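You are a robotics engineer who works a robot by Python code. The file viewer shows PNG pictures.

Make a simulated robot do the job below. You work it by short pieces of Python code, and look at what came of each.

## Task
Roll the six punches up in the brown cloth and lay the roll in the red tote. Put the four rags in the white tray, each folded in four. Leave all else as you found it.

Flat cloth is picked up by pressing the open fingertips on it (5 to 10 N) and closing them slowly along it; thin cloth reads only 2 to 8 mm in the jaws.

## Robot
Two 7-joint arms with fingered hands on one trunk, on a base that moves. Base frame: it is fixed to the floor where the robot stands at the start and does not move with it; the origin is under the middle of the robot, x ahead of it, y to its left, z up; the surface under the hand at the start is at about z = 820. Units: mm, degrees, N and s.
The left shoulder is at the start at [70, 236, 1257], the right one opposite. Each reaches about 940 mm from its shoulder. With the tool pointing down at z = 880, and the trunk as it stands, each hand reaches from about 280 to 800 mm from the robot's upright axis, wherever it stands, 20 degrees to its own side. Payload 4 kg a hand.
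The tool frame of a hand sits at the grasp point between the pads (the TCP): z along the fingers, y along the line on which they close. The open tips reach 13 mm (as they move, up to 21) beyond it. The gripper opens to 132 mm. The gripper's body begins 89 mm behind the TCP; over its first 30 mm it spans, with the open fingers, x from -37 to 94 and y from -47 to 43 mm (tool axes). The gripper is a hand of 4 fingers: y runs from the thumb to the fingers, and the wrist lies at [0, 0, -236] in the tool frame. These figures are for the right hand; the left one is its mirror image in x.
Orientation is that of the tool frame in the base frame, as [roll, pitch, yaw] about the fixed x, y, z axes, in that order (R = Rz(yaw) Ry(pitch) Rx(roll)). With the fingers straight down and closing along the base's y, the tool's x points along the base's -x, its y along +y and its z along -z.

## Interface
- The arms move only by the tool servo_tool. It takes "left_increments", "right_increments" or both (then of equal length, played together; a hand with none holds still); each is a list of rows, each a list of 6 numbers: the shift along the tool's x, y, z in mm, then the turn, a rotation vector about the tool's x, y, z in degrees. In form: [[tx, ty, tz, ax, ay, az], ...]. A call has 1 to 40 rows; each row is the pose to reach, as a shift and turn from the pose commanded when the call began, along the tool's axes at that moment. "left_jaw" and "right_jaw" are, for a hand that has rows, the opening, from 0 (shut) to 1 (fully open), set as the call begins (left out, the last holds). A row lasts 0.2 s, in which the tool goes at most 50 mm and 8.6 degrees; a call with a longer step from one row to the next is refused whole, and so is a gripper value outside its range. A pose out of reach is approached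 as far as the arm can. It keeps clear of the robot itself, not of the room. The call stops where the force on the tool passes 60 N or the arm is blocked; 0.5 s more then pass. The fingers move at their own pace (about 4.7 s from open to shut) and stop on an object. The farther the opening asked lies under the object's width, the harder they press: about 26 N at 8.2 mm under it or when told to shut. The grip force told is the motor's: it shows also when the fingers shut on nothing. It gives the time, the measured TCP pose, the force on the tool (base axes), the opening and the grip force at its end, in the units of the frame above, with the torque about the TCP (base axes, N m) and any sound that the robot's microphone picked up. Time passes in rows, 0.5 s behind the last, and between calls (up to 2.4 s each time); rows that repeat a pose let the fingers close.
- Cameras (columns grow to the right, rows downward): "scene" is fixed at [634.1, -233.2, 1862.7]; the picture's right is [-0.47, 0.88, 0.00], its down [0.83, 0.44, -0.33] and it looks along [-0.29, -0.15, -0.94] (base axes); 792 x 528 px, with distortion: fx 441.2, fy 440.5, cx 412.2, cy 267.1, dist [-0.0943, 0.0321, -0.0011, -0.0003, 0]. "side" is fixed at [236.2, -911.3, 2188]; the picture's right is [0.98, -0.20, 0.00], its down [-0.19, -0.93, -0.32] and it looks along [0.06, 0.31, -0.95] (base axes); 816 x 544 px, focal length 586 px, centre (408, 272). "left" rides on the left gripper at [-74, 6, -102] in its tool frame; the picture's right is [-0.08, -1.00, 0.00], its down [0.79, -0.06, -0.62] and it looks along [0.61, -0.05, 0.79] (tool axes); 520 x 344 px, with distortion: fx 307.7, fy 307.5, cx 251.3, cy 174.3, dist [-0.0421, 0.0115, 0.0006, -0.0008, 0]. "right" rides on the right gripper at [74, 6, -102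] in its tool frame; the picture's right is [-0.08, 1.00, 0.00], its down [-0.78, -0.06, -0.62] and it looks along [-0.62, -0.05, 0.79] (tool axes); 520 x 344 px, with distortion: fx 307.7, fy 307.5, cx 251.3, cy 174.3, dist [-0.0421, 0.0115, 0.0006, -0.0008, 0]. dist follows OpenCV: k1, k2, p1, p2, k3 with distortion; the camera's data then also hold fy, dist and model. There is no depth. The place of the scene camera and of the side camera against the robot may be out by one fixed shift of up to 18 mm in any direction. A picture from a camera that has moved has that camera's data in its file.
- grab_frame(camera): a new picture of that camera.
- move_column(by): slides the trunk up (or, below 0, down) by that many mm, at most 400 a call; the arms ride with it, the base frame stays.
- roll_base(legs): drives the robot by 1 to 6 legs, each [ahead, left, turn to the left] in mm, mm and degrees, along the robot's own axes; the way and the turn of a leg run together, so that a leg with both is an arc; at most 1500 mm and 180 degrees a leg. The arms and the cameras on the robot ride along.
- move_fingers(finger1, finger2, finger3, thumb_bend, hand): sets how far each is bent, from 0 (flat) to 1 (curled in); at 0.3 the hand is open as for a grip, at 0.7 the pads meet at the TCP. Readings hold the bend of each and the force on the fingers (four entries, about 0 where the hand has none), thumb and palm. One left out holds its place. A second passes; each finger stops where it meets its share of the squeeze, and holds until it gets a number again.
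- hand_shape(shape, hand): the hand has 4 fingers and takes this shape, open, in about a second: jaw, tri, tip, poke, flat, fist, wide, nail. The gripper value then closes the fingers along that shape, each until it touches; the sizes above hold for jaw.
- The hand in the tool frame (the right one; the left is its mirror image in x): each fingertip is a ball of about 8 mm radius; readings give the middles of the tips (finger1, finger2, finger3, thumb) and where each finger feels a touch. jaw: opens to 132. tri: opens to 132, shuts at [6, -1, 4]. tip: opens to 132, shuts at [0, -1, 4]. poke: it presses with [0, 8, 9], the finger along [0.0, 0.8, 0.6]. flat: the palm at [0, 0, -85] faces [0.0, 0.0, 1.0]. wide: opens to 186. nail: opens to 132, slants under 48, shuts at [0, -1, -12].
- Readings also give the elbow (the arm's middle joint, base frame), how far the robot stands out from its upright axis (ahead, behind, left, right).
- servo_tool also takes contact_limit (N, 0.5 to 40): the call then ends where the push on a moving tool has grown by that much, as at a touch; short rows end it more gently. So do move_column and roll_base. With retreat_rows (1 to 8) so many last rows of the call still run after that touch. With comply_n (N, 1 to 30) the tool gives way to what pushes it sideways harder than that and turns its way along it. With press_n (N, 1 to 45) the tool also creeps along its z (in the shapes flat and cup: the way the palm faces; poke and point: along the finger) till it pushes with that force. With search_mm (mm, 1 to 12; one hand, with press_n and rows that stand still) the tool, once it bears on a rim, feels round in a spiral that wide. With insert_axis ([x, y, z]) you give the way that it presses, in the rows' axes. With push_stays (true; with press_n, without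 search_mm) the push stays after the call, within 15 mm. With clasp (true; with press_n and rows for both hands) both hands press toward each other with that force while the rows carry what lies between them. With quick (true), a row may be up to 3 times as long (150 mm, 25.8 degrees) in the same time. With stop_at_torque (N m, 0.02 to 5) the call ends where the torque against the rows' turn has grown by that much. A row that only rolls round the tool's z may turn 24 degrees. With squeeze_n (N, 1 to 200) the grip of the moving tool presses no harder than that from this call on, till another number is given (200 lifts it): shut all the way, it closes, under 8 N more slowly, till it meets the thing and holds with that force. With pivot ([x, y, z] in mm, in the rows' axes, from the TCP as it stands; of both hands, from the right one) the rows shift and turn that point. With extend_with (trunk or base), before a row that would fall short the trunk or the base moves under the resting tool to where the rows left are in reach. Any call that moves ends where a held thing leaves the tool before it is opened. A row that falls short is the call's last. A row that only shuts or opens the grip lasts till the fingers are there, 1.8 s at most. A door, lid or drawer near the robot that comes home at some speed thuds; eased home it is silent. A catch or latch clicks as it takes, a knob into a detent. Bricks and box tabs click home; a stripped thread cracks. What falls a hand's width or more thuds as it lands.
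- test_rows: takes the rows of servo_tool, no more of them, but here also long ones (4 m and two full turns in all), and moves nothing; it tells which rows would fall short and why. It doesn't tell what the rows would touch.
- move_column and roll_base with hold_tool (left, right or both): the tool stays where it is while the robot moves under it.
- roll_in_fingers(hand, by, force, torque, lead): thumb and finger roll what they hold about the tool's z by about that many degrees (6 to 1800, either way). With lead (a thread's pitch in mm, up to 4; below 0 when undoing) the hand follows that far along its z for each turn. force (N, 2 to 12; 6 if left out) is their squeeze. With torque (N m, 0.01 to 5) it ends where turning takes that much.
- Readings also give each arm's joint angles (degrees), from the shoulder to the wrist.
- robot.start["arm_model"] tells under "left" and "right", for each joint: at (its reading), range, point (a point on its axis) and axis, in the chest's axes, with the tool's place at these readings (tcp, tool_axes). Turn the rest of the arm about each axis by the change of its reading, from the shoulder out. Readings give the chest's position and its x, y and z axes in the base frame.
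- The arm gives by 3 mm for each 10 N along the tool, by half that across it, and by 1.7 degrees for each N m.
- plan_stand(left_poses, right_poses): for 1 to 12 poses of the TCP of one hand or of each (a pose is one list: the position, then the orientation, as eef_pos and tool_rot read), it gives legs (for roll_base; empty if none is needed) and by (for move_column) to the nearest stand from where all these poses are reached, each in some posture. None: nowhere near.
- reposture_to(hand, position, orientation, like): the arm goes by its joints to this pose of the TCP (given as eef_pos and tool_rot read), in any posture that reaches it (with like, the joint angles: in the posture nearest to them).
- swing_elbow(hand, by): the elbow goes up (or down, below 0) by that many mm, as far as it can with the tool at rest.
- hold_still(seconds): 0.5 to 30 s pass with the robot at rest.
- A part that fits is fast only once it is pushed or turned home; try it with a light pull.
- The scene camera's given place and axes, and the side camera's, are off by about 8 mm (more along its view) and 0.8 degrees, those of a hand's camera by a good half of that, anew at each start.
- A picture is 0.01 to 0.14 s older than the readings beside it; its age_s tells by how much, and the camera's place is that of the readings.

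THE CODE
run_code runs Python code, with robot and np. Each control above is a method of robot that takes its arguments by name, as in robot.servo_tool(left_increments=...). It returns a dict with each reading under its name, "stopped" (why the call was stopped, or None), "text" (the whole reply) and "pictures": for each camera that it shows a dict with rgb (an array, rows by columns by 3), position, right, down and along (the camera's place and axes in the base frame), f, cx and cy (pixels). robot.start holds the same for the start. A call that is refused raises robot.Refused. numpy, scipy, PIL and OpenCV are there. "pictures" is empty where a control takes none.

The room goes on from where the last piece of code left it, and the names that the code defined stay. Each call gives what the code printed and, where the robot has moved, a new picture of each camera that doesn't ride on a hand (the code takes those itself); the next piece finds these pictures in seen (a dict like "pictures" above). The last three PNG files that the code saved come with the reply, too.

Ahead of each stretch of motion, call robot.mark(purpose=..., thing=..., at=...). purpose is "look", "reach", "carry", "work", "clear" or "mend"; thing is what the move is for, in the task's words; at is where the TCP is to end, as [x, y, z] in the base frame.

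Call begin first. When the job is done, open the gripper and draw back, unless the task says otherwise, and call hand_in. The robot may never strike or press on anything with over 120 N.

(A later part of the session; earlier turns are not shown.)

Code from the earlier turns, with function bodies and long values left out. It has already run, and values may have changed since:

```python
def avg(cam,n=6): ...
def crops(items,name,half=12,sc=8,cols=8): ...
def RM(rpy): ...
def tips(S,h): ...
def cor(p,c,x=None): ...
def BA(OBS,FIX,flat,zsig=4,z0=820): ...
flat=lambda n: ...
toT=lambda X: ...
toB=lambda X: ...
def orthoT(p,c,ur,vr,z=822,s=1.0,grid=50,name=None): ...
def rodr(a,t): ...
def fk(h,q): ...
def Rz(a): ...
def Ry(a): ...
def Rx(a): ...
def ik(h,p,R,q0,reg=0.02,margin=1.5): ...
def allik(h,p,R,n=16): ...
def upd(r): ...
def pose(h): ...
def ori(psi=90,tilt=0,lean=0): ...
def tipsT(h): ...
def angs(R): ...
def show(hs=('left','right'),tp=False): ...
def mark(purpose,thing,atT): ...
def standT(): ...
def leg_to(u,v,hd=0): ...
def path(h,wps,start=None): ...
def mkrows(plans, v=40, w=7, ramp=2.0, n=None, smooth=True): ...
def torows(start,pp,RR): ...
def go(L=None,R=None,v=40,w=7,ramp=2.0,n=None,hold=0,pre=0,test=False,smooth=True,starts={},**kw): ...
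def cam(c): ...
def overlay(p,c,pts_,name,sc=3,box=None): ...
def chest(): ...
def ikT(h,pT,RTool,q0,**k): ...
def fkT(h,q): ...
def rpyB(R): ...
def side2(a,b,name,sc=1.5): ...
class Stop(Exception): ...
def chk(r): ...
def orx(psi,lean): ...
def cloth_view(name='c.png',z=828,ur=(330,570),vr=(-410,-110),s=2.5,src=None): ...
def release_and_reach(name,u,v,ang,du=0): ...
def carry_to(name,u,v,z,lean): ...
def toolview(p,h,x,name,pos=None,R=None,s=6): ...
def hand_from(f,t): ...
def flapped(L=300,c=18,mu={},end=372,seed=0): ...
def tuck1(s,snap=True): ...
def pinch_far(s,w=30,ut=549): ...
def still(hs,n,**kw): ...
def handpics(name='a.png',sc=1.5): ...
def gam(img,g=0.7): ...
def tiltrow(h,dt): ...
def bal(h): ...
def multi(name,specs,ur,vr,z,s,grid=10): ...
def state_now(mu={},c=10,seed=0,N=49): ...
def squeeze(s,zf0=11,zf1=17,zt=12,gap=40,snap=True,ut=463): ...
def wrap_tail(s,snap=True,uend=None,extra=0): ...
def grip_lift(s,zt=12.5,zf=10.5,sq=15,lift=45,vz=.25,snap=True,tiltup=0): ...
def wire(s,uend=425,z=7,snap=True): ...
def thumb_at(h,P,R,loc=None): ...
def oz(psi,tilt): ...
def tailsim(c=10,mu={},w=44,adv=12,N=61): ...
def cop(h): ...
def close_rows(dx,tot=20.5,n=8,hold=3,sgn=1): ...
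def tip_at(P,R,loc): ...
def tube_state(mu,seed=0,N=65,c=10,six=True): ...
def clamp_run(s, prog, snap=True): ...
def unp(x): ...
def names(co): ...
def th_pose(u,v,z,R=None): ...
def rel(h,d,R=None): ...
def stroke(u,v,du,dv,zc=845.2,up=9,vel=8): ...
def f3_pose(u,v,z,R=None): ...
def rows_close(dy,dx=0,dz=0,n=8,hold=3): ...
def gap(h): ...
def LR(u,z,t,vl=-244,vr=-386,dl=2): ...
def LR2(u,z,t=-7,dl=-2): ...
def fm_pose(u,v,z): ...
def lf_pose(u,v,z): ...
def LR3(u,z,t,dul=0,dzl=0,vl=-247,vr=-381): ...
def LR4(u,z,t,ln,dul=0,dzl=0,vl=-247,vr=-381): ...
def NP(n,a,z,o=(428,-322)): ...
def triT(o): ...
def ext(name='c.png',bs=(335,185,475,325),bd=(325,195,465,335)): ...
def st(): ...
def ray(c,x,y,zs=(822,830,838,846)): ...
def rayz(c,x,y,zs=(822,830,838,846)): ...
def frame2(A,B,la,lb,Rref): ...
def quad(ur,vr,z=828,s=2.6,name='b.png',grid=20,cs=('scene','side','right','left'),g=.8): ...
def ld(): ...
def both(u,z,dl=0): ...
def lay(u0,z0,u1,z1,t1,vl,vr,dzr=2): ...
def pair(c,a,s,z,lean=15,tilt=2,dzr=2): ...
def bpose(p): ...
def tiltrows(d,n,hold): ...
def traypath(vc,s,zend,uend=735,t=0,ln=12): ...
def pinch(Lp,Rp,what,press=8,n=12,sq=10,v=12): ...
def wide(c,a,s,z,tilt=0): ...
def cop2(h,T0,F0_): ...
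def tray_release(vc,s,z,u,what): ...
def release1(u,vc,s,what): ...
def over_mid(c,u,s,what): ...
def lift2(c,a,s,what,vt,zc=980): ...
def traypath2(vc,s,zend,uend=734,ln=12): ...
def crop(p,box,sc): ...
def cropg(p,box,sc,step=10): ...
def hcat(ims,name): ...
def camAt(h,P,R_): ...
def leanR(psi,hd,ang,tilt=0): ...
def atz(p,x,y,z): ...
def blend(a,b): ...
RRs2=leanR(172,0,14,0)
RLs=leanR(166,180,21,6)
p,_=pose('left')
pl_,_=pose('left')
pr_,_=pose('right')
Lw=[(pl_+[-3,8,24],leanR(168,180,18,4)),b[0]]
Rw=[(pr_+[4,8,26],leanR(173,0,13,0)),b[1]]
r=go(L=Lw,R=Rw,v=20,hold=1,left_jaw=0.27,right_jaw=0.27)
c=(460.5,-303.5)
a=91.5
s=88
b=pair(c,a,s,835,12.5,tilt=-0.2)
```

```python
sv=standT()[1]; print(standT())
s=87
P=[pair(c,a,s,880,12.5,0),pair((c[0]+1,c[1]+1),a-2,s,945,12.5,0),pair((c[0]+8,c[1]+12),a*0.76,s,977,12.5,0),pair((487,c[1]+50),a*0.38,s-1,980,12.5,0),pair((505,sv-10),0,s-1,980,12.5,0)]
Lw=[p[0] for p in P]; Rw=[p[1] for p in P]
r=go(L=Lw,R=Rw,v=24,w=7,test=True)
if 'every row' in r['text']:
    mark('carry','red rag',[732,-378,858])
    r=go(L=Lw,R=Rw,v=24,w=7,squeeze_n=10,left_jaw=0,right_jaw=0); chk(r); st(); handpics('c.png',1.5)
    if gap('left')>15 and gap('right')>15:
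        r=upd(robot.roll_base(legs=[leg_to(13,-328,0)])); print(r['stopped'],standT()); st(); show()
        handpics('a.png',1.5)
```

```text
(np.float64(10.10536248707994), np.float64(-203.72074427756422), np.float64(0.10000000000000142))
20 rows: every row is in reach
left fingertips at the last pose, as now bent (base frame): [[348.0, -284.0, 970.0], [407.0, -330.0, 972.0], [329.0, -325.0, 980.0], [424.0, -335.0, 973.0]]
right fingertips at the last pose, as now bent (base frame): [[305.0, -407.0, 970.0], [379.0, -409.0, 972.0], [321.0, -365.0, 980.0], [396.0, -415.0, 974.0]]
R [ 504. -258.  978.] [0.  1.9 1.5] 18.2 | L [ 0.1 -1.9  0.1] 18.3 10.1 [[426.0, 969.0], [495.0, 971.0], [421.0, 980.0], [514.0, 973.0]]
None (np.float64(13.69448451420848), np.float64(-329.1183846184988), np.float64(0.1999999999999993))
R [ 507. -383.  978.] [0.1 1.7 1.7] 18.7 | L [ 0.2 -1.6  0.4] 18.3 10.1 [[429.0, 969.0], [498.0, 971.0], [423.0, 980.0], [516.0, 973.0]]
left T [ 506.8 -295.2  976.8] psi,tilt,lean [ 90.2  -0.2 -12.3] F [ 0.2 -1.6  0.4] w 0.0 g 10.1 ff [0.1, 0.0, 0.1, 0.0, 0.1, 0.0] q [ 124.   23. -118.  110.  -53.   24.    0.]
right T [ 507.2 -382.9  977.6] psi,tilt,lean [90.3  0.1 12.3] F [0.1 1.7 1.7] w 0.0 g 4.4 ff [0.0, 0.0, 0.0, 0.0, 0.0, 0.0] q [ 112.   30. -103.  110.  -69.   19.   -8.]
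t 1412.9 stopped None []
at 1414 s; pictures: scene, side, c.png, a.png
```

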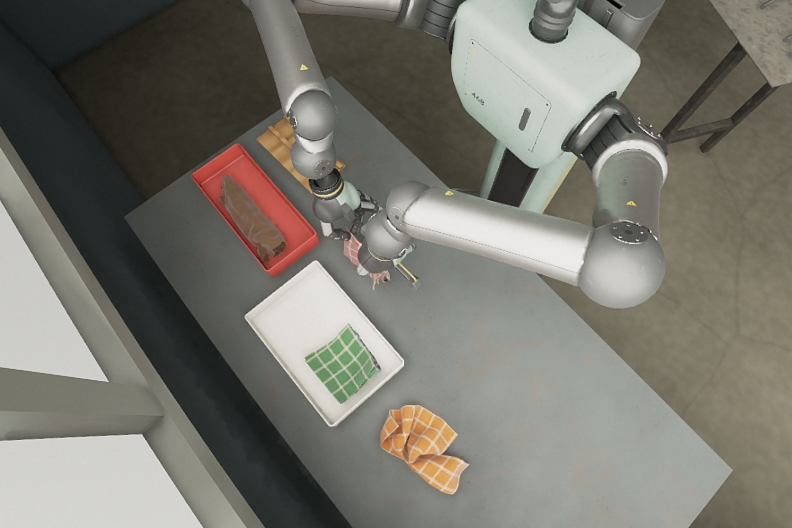

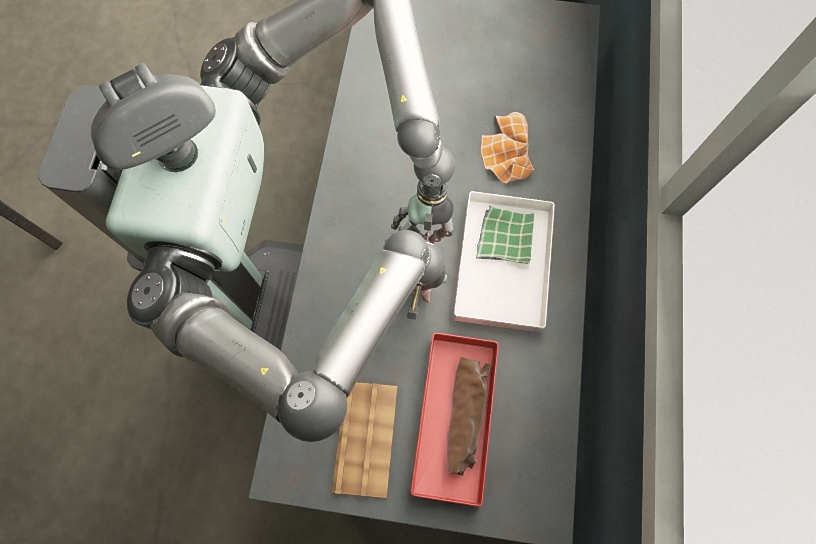

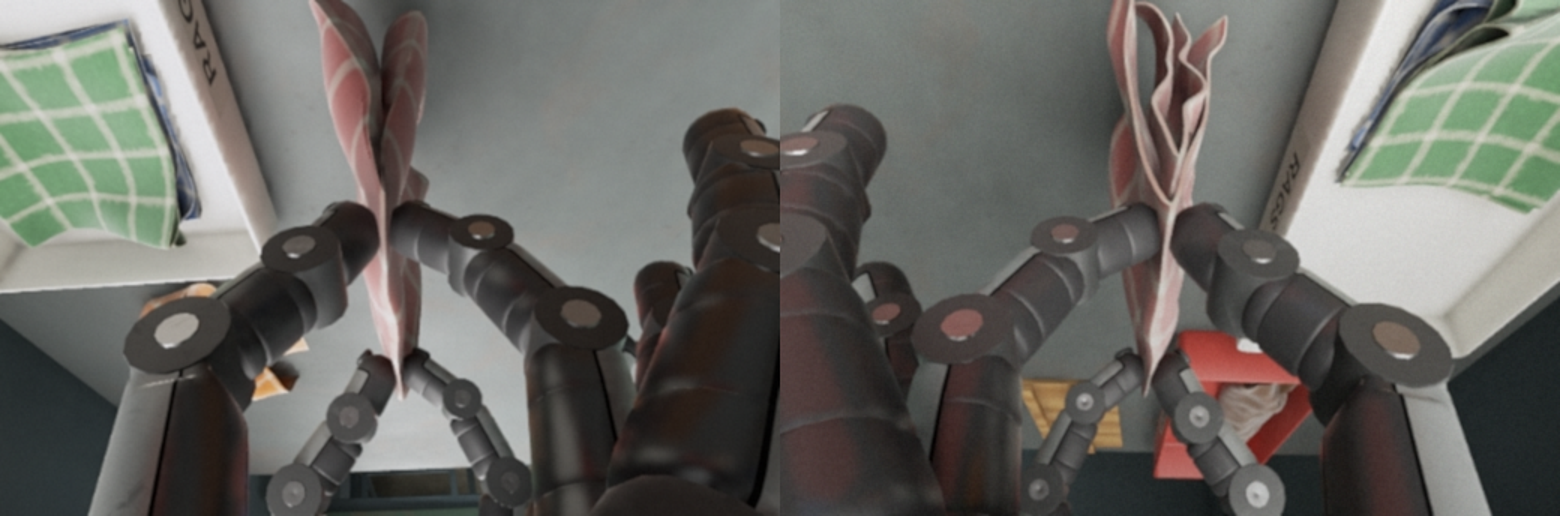

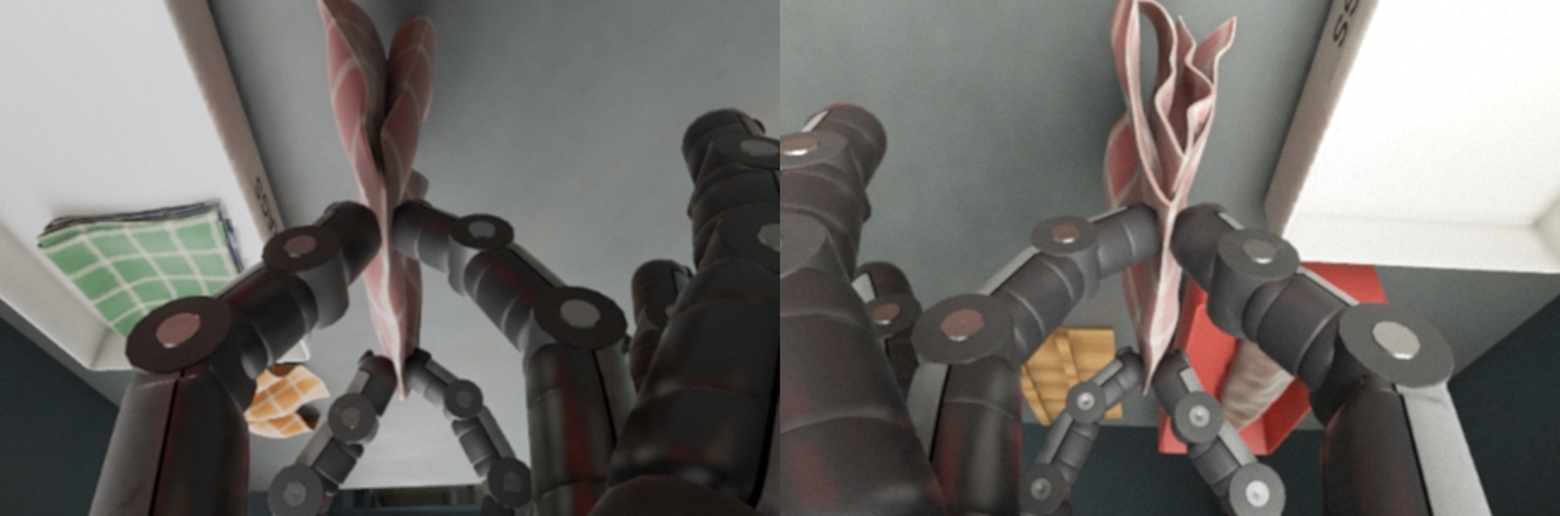

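```python
vc=-339
Lw,Rw=traypath2(vc,85,855,uend=735)
r=go(L=Lw,R=Rw,v=18,test=True)
if 'every row' in r['text']:
    mark('carry','red rag',[735,-381,857])
    r=go(L=Lw,R=Rw,v=18,hold=1,left_jaw=0,right_jaw=0,squeeze_n=10); print(r['stopped']); st(); show()
    handpics('a.png',1.5)
```

```text
18 rows: every row is in reach
left fingertips at the last pose, as now bent (base frame): [[525.0, -482.0, 848.0], [582.0, -527.0, 851.0], [504.0, -522.0, 858.0], [599.0, -533.0, 852.0]]
right fingertips at the last pose, as now bent (base frame): [[475.0, -600.0, 852.0], [553.0, -603.0, 852.0], [491.0, -558.0, 862.0], [570.0, -609.0, 853.0]]
None
R [ 737. -380.  858.] [-0.1  1.5  1.5] 18.7 | L [ 0.1 -1.5  0.5] 18.3 10.4 [[659.0, 847.0], [728.0, 850.0], [653.0, 858.0], [746.0, 852.0]]
left T [ 736.6 -297.2  855.2] psi,tilt,lean [ 90.   -0.2 -12.2] F [ 0.1 -1.5  0.5] w 0.0 g 10.4 ff [0.1, 0.0, 0.0, 0.0, 0.0, 0.0] q [  96.   -7. -138.   33.  -49.   50.  -31.]
right T [ 737.3 -379.6  857.6] psi,tilt,lean [89.9 -0.1 11.9] F [-0.1  1.5  1.5] w 0.0 g 4.8 ff [0.0, 0.1, 0.1, 0.0, 0.0, 0.1] q [  94.   -7. -134.   27.  -58.   49.  -42.]
t 1420.6 stopped None []
at 1421 s; pictures: scene, side, a.png
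```

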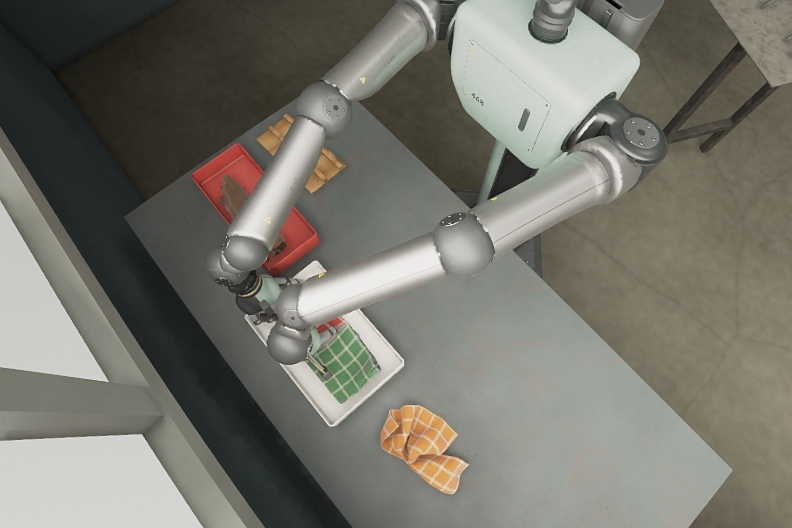

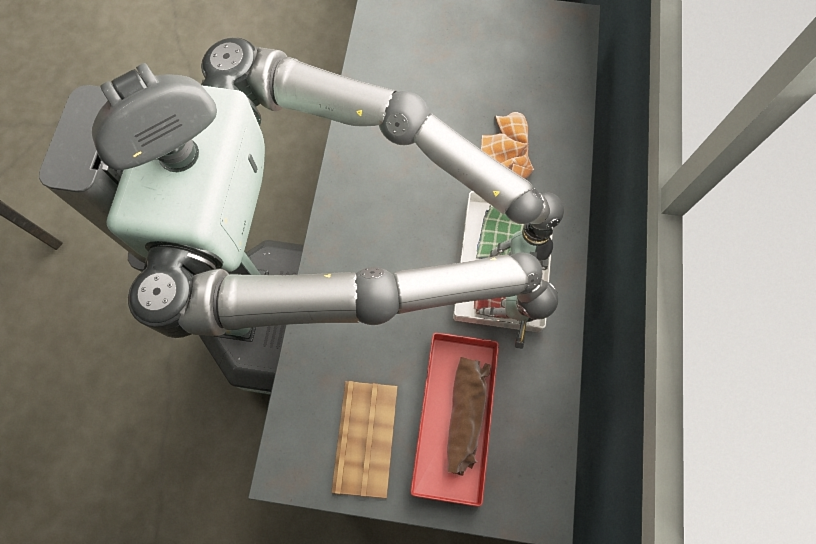

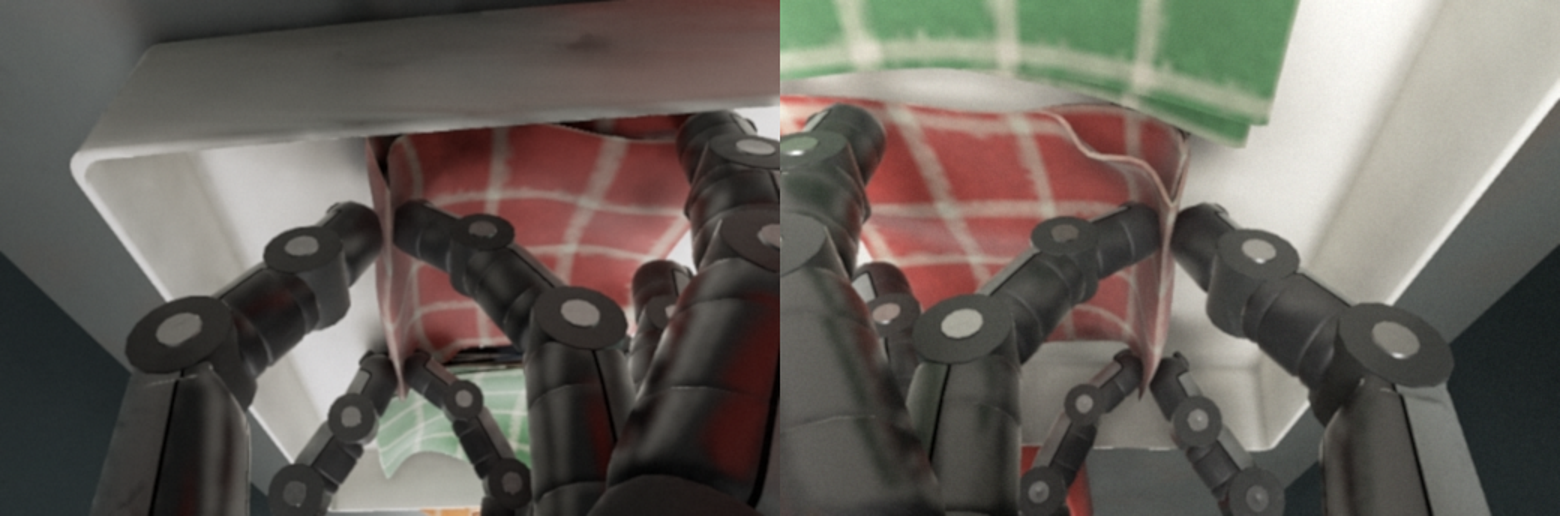

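```python
tray_release(-338.5,83,855,735,'red rag')
handpics('a.png',1.5)
quad((590,800),(-440,-110),z=832,s=2.7,name='b.png')
```

```text
left T [ 589.5 -237.7  974.9] psi,tilt,lean [90.3 -0.2 -3.3] F [ 0.2 -0.   0.5] w 16.7 g 0.1 ff [0.1, 0.0, 0.0, 0.0, 0.0, 0.0] q [ 120.   18. -120.   91.  -66.   28.  -18.]
right T [ 589.8 -437.   977. ] psi,tilt,lean [90.  0.  3.] F [-0.3  0.1  1.4] w 16.7 g 0.0 ff [0.0, 0.0, 0.1, 0.0, 0.1, 0.1] q [ 118.   21. -117.   90.  -70.   27.  -22.]
t 1427.0 stopped None []
at 1427 s; pictures: scene, side, a.png, b.png
```

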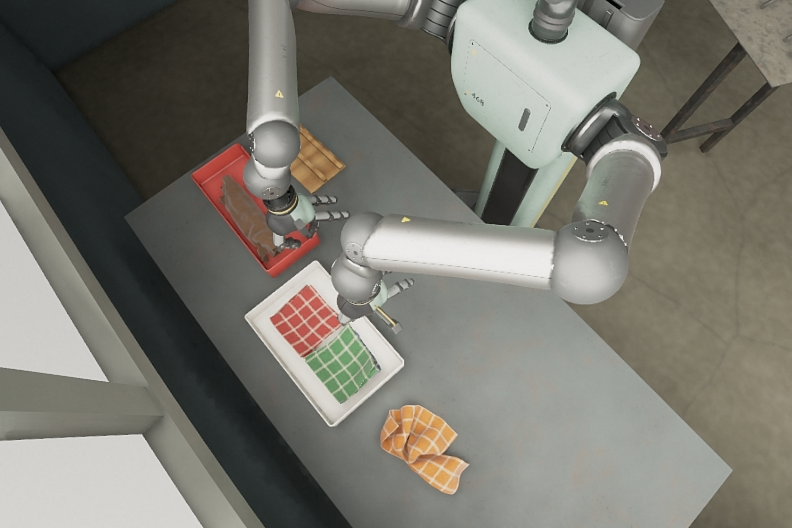

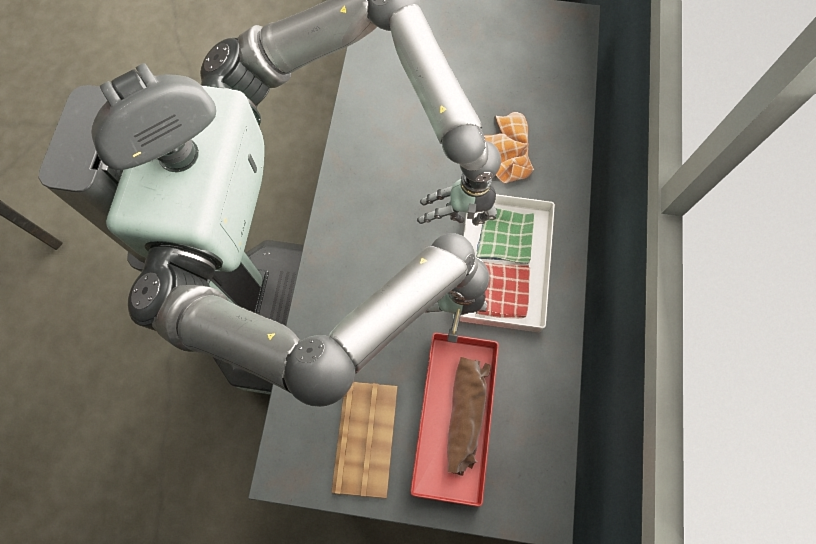

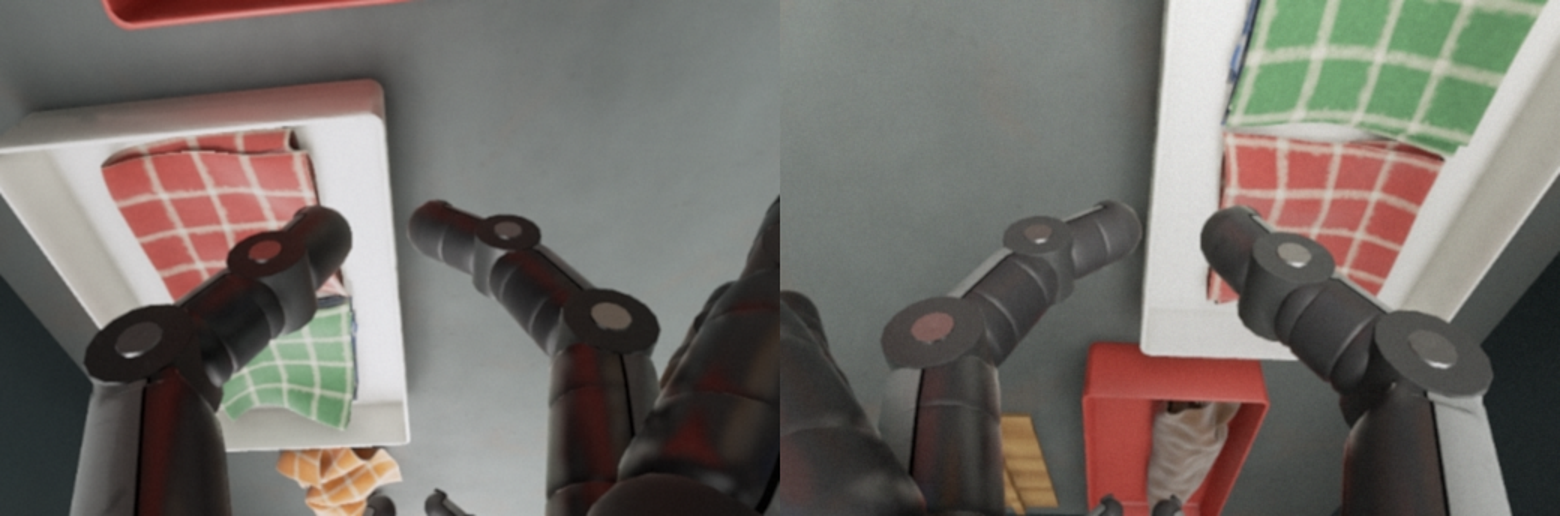

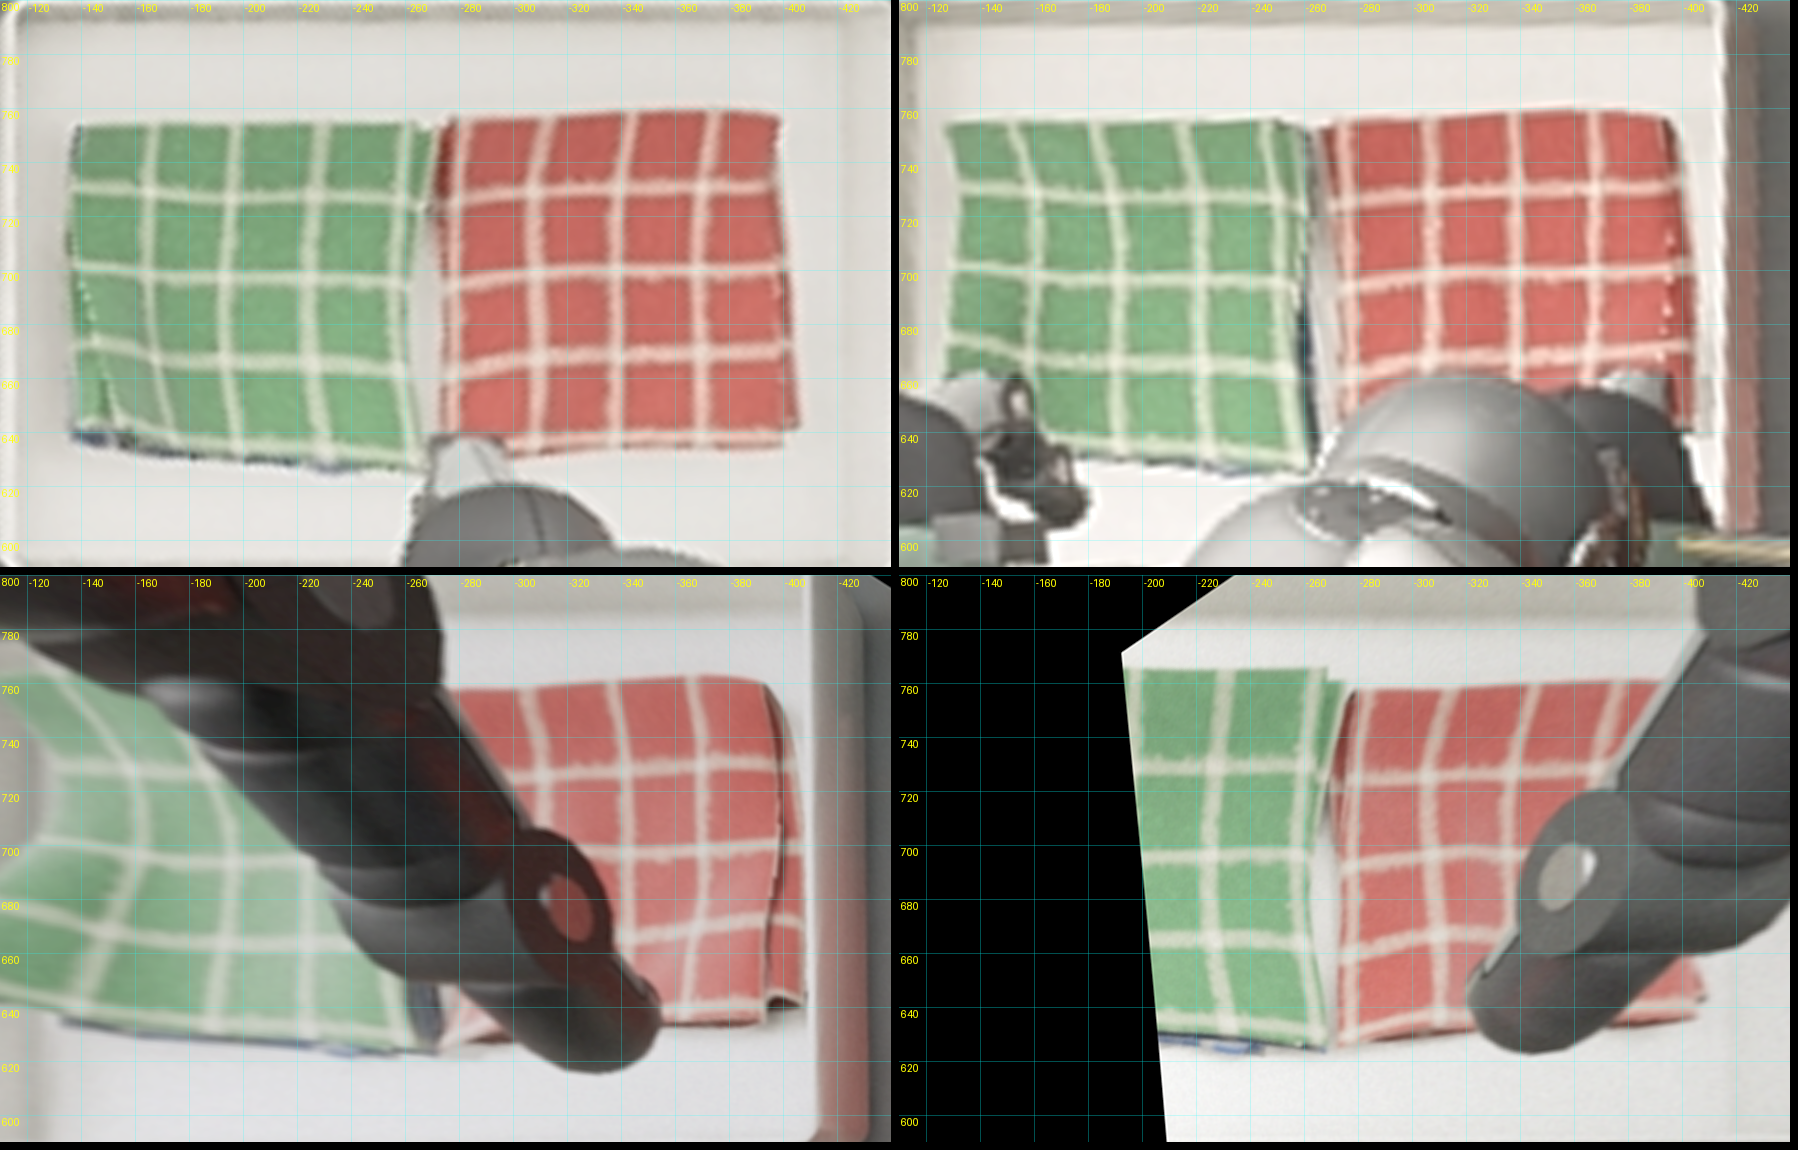

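```python
quad((570,770),(-90,190),z=826,s=3.2,name='b.png',cs=('scene','side'))
ps=avg('scene',6); cropg(ps,(370,395,480,505),8.5).save('a.png')
```

```text
at 1427 s; pictures: b.png, a.png
```

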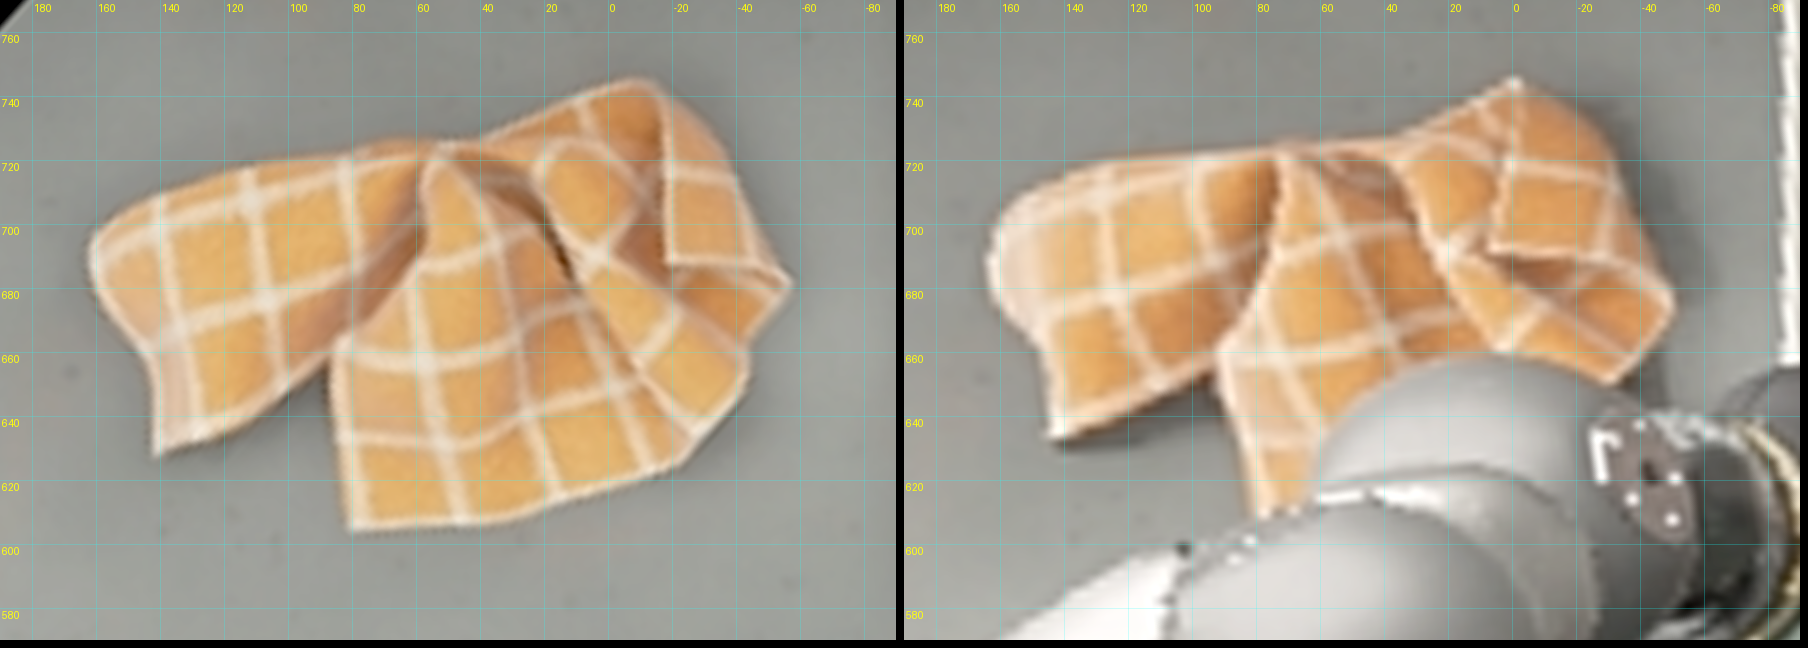

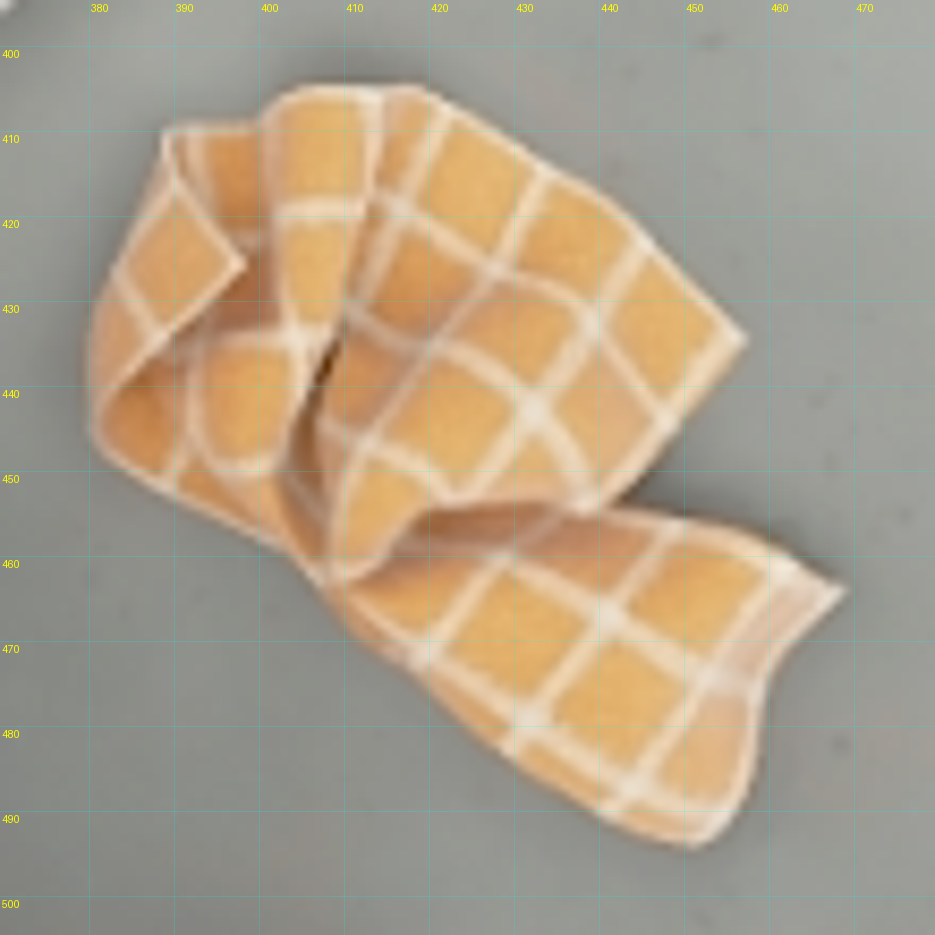

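```python
mark('reach','orange rag',[590,52,977])
r=upd(robot.roll_base(legs=[leg_to(13,160,0)])); print(r['stopped'],standT()); show()
pr=avg('right',3); pl2=avg('left',3)
handpics('a.png',1.75)
quad((570,770),(-90,190),z=826,s=3.2,name='b.png',cs=('right','left'))
```

```text
None (np.float64(20.685132834900674), np.float64(158.05067313872001), np.float64(-0.3000000000000007))
left T [593.2 244.5 974.4] psi,tilt,lean [89.8 -0.2 -3.2] F [0.1 0.  0.5] w 16.7 g 0.1 ff [0.0, 0.1, 0.1, 0.1, 0.0, 0.1] q [ 120.   18. -120.   91.  -66.   28.  -18.]
right T [592.4  45.6 976.9] psi,tilt,lean [89.5 -0.   3.1] F [-0.1  0.3  1.3] w 16.7 g 0.1 ff [0.0, 0.0, 0.1, 0.1, 0.0, 0.0] q [ 118.   21. -117.   90.  -70.   27.  -22.]
t 1430.1 stopped None []
at 1430 s; pictures: scene, side, a.png, b.png
```

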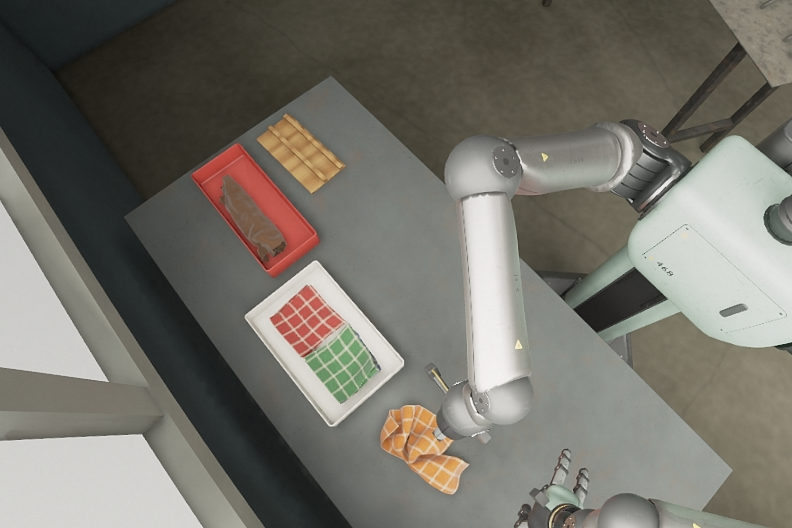

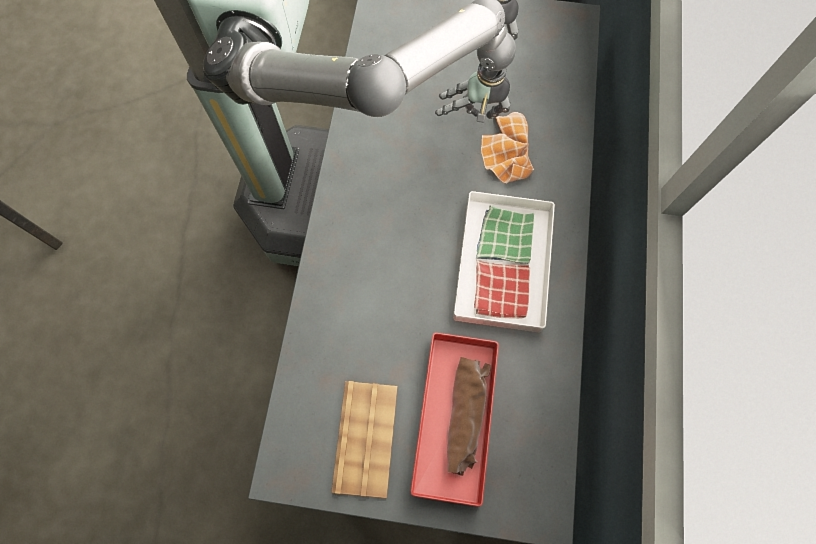

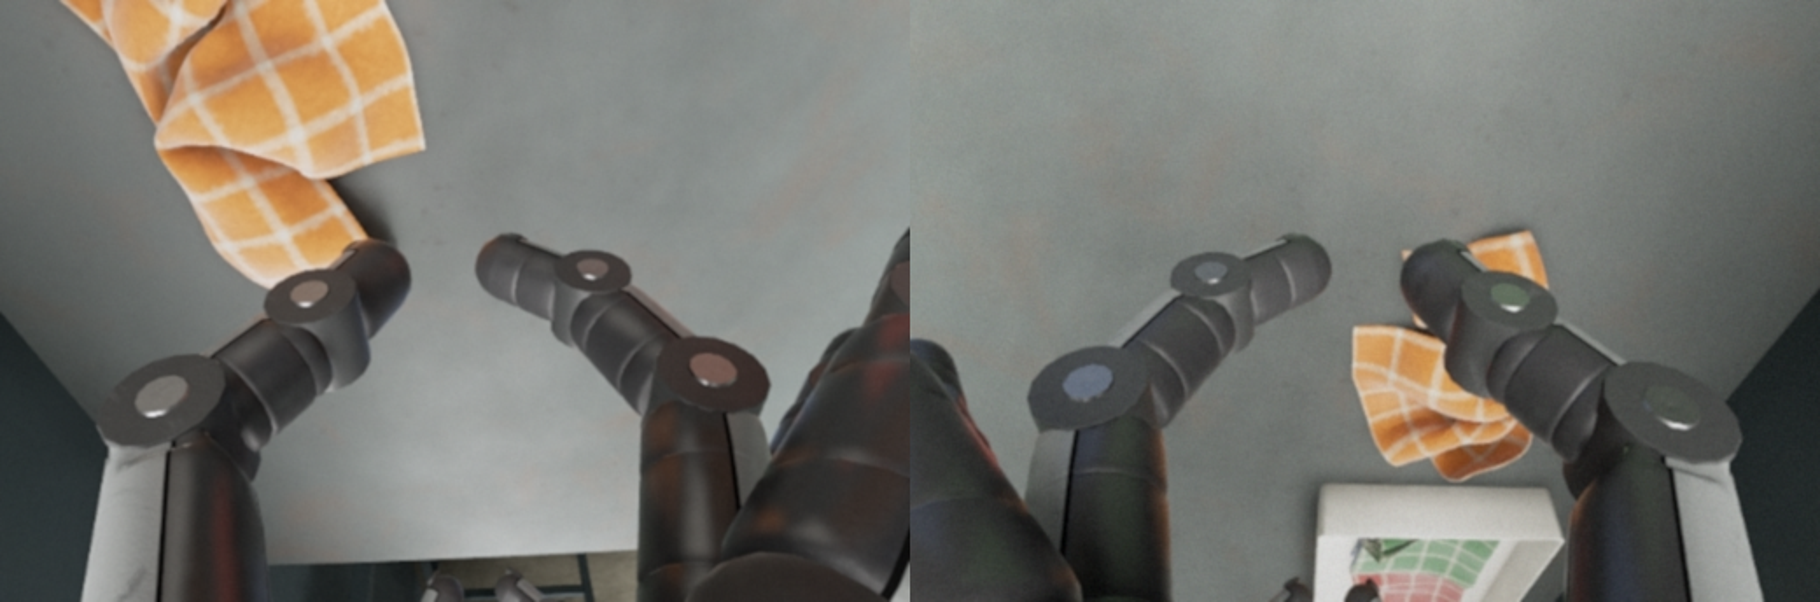

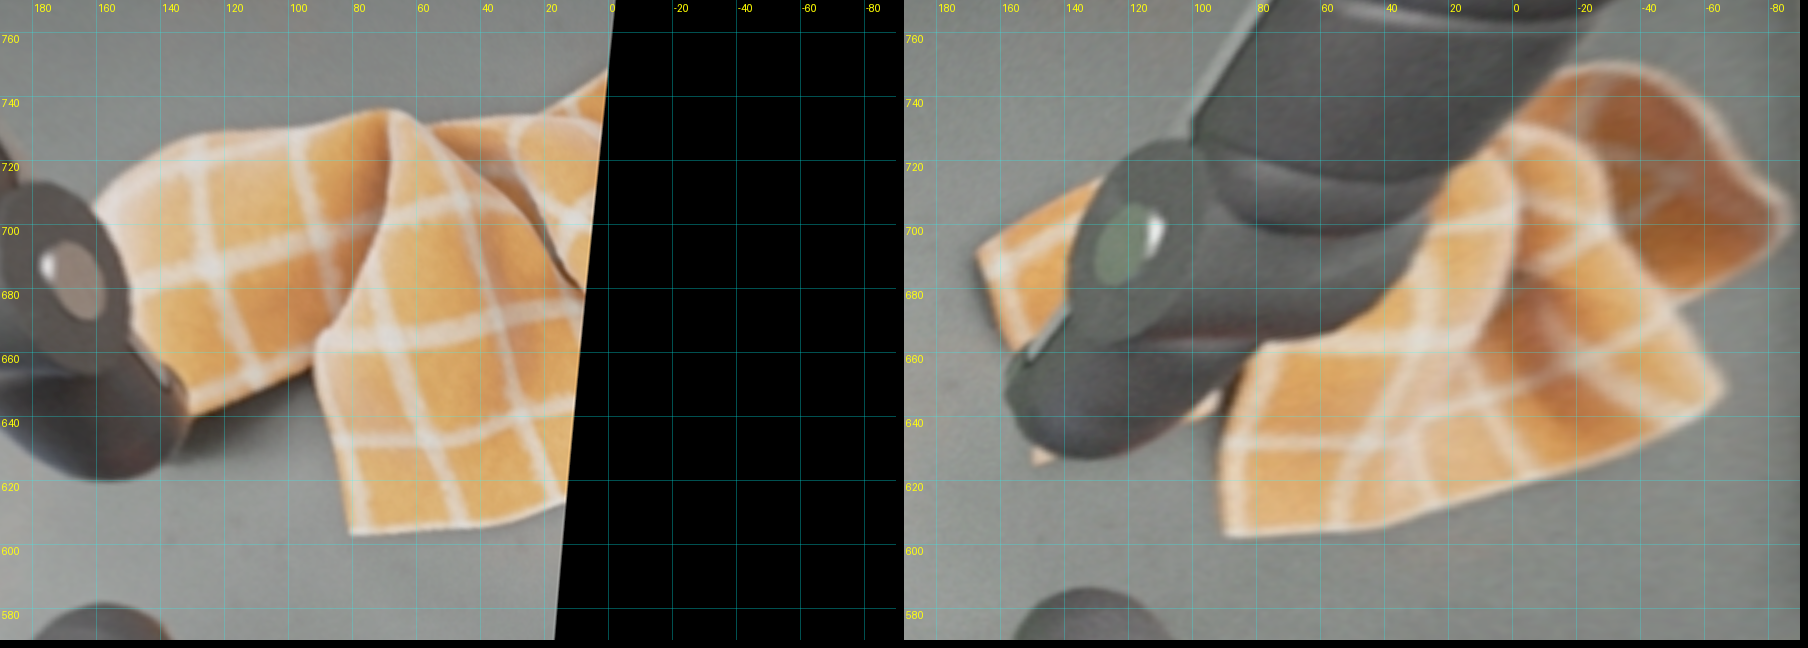

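```python
RA=leanR(94,-90,8,-0.3)
Rw=[((618,60,915),leanR(92,-90,6,0)),((631,67,866),RA)]
Lw=[((612,232,950),oz(58,0)),((632,205,925),oz(28,0))]
r=go(L=Lw,R=Rw,v=22,test=True)
if 'every row' in r['text']:
    mark('reach','orange rag',[631,67,836])
    r=go(L=Lw,R=Rw,v=22,hold=1,left_jaw=0.24,right_jaw=0.21); print(r['stopped']); show(tp=True)
    pr=avg('right',3); pl2=avg('left',3)
    handpics('a.png',1.75)
    quad((580,740),(20,190),z=823,s=5,name='b.png',cs=('right','left'))
```

```text
11 rows: every row is in reach
left fingertips at the last pose, as now bent (base frame): [[673.0, 85.0, 938.0], [663.0, -4.0, 920.0], [627.0, 79.0, 937.0], [667.0, -38.0, 921.0]]
right fingertips at the last pose, as now bent (base frame): [[511.0, -145.0, 873.0], [602.0, -145.0, 861.0], [525.0, -102.0, 878.0], [633.0, -154.0, 863.0]]
None
left T [631.9 206.2 925. ] psi,tilt,lean [28.   0.1 -0. ] F [ 0.2 -0.2  0.6] w 32.3 g 0.0 ff [0.0, 0.1, 0.1, 0.1, 0.0, 0.0] q [ 115.    4. -128.   76.  -60.   33.  -80.]
   tips [[-23.4, 103.4, -13.0], [0.7, 24.5, 4.7], [23.8, 102.8, -12.0], [-0.3, -24.0, 4.2]] bend [0.01, 0.6, 0.01, 0.6] T [[604.0, 308.5, 938.0], [619.8, 227.5, 920.3], [562.6, 285.8, 937.0], [643.4, 185.2, 920.8]]
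right T [630.6  67.6 866.4] psi,tilt,lean [93.9 -0.3  8.1] F [0.  0.2 1.4] w 28.6 g 0.0 ff [0.0, 0.0, 0.0, 0.0, 0.0, 0.1] q [ 105.   18. -120.   80.  -59.   21.  -30.]
   tips [[22.2, 103.4, -11.9], [0.5, 22.2, 5.4], [-22.8, 100.6, -10.3], [-0.3, -23.4, 3.7]] bend [0.01, 0.62, 0.02, 0.61] T [[528.8, 37.2, 873.4], [608.5, 66.4, 860.6], [528.6, 82.0, 878.2], [653.9, 70.0, 863.1]]
t 1432.7 stopped None []
at 1433 s; pictures: scene, side, a.png, b.png
```

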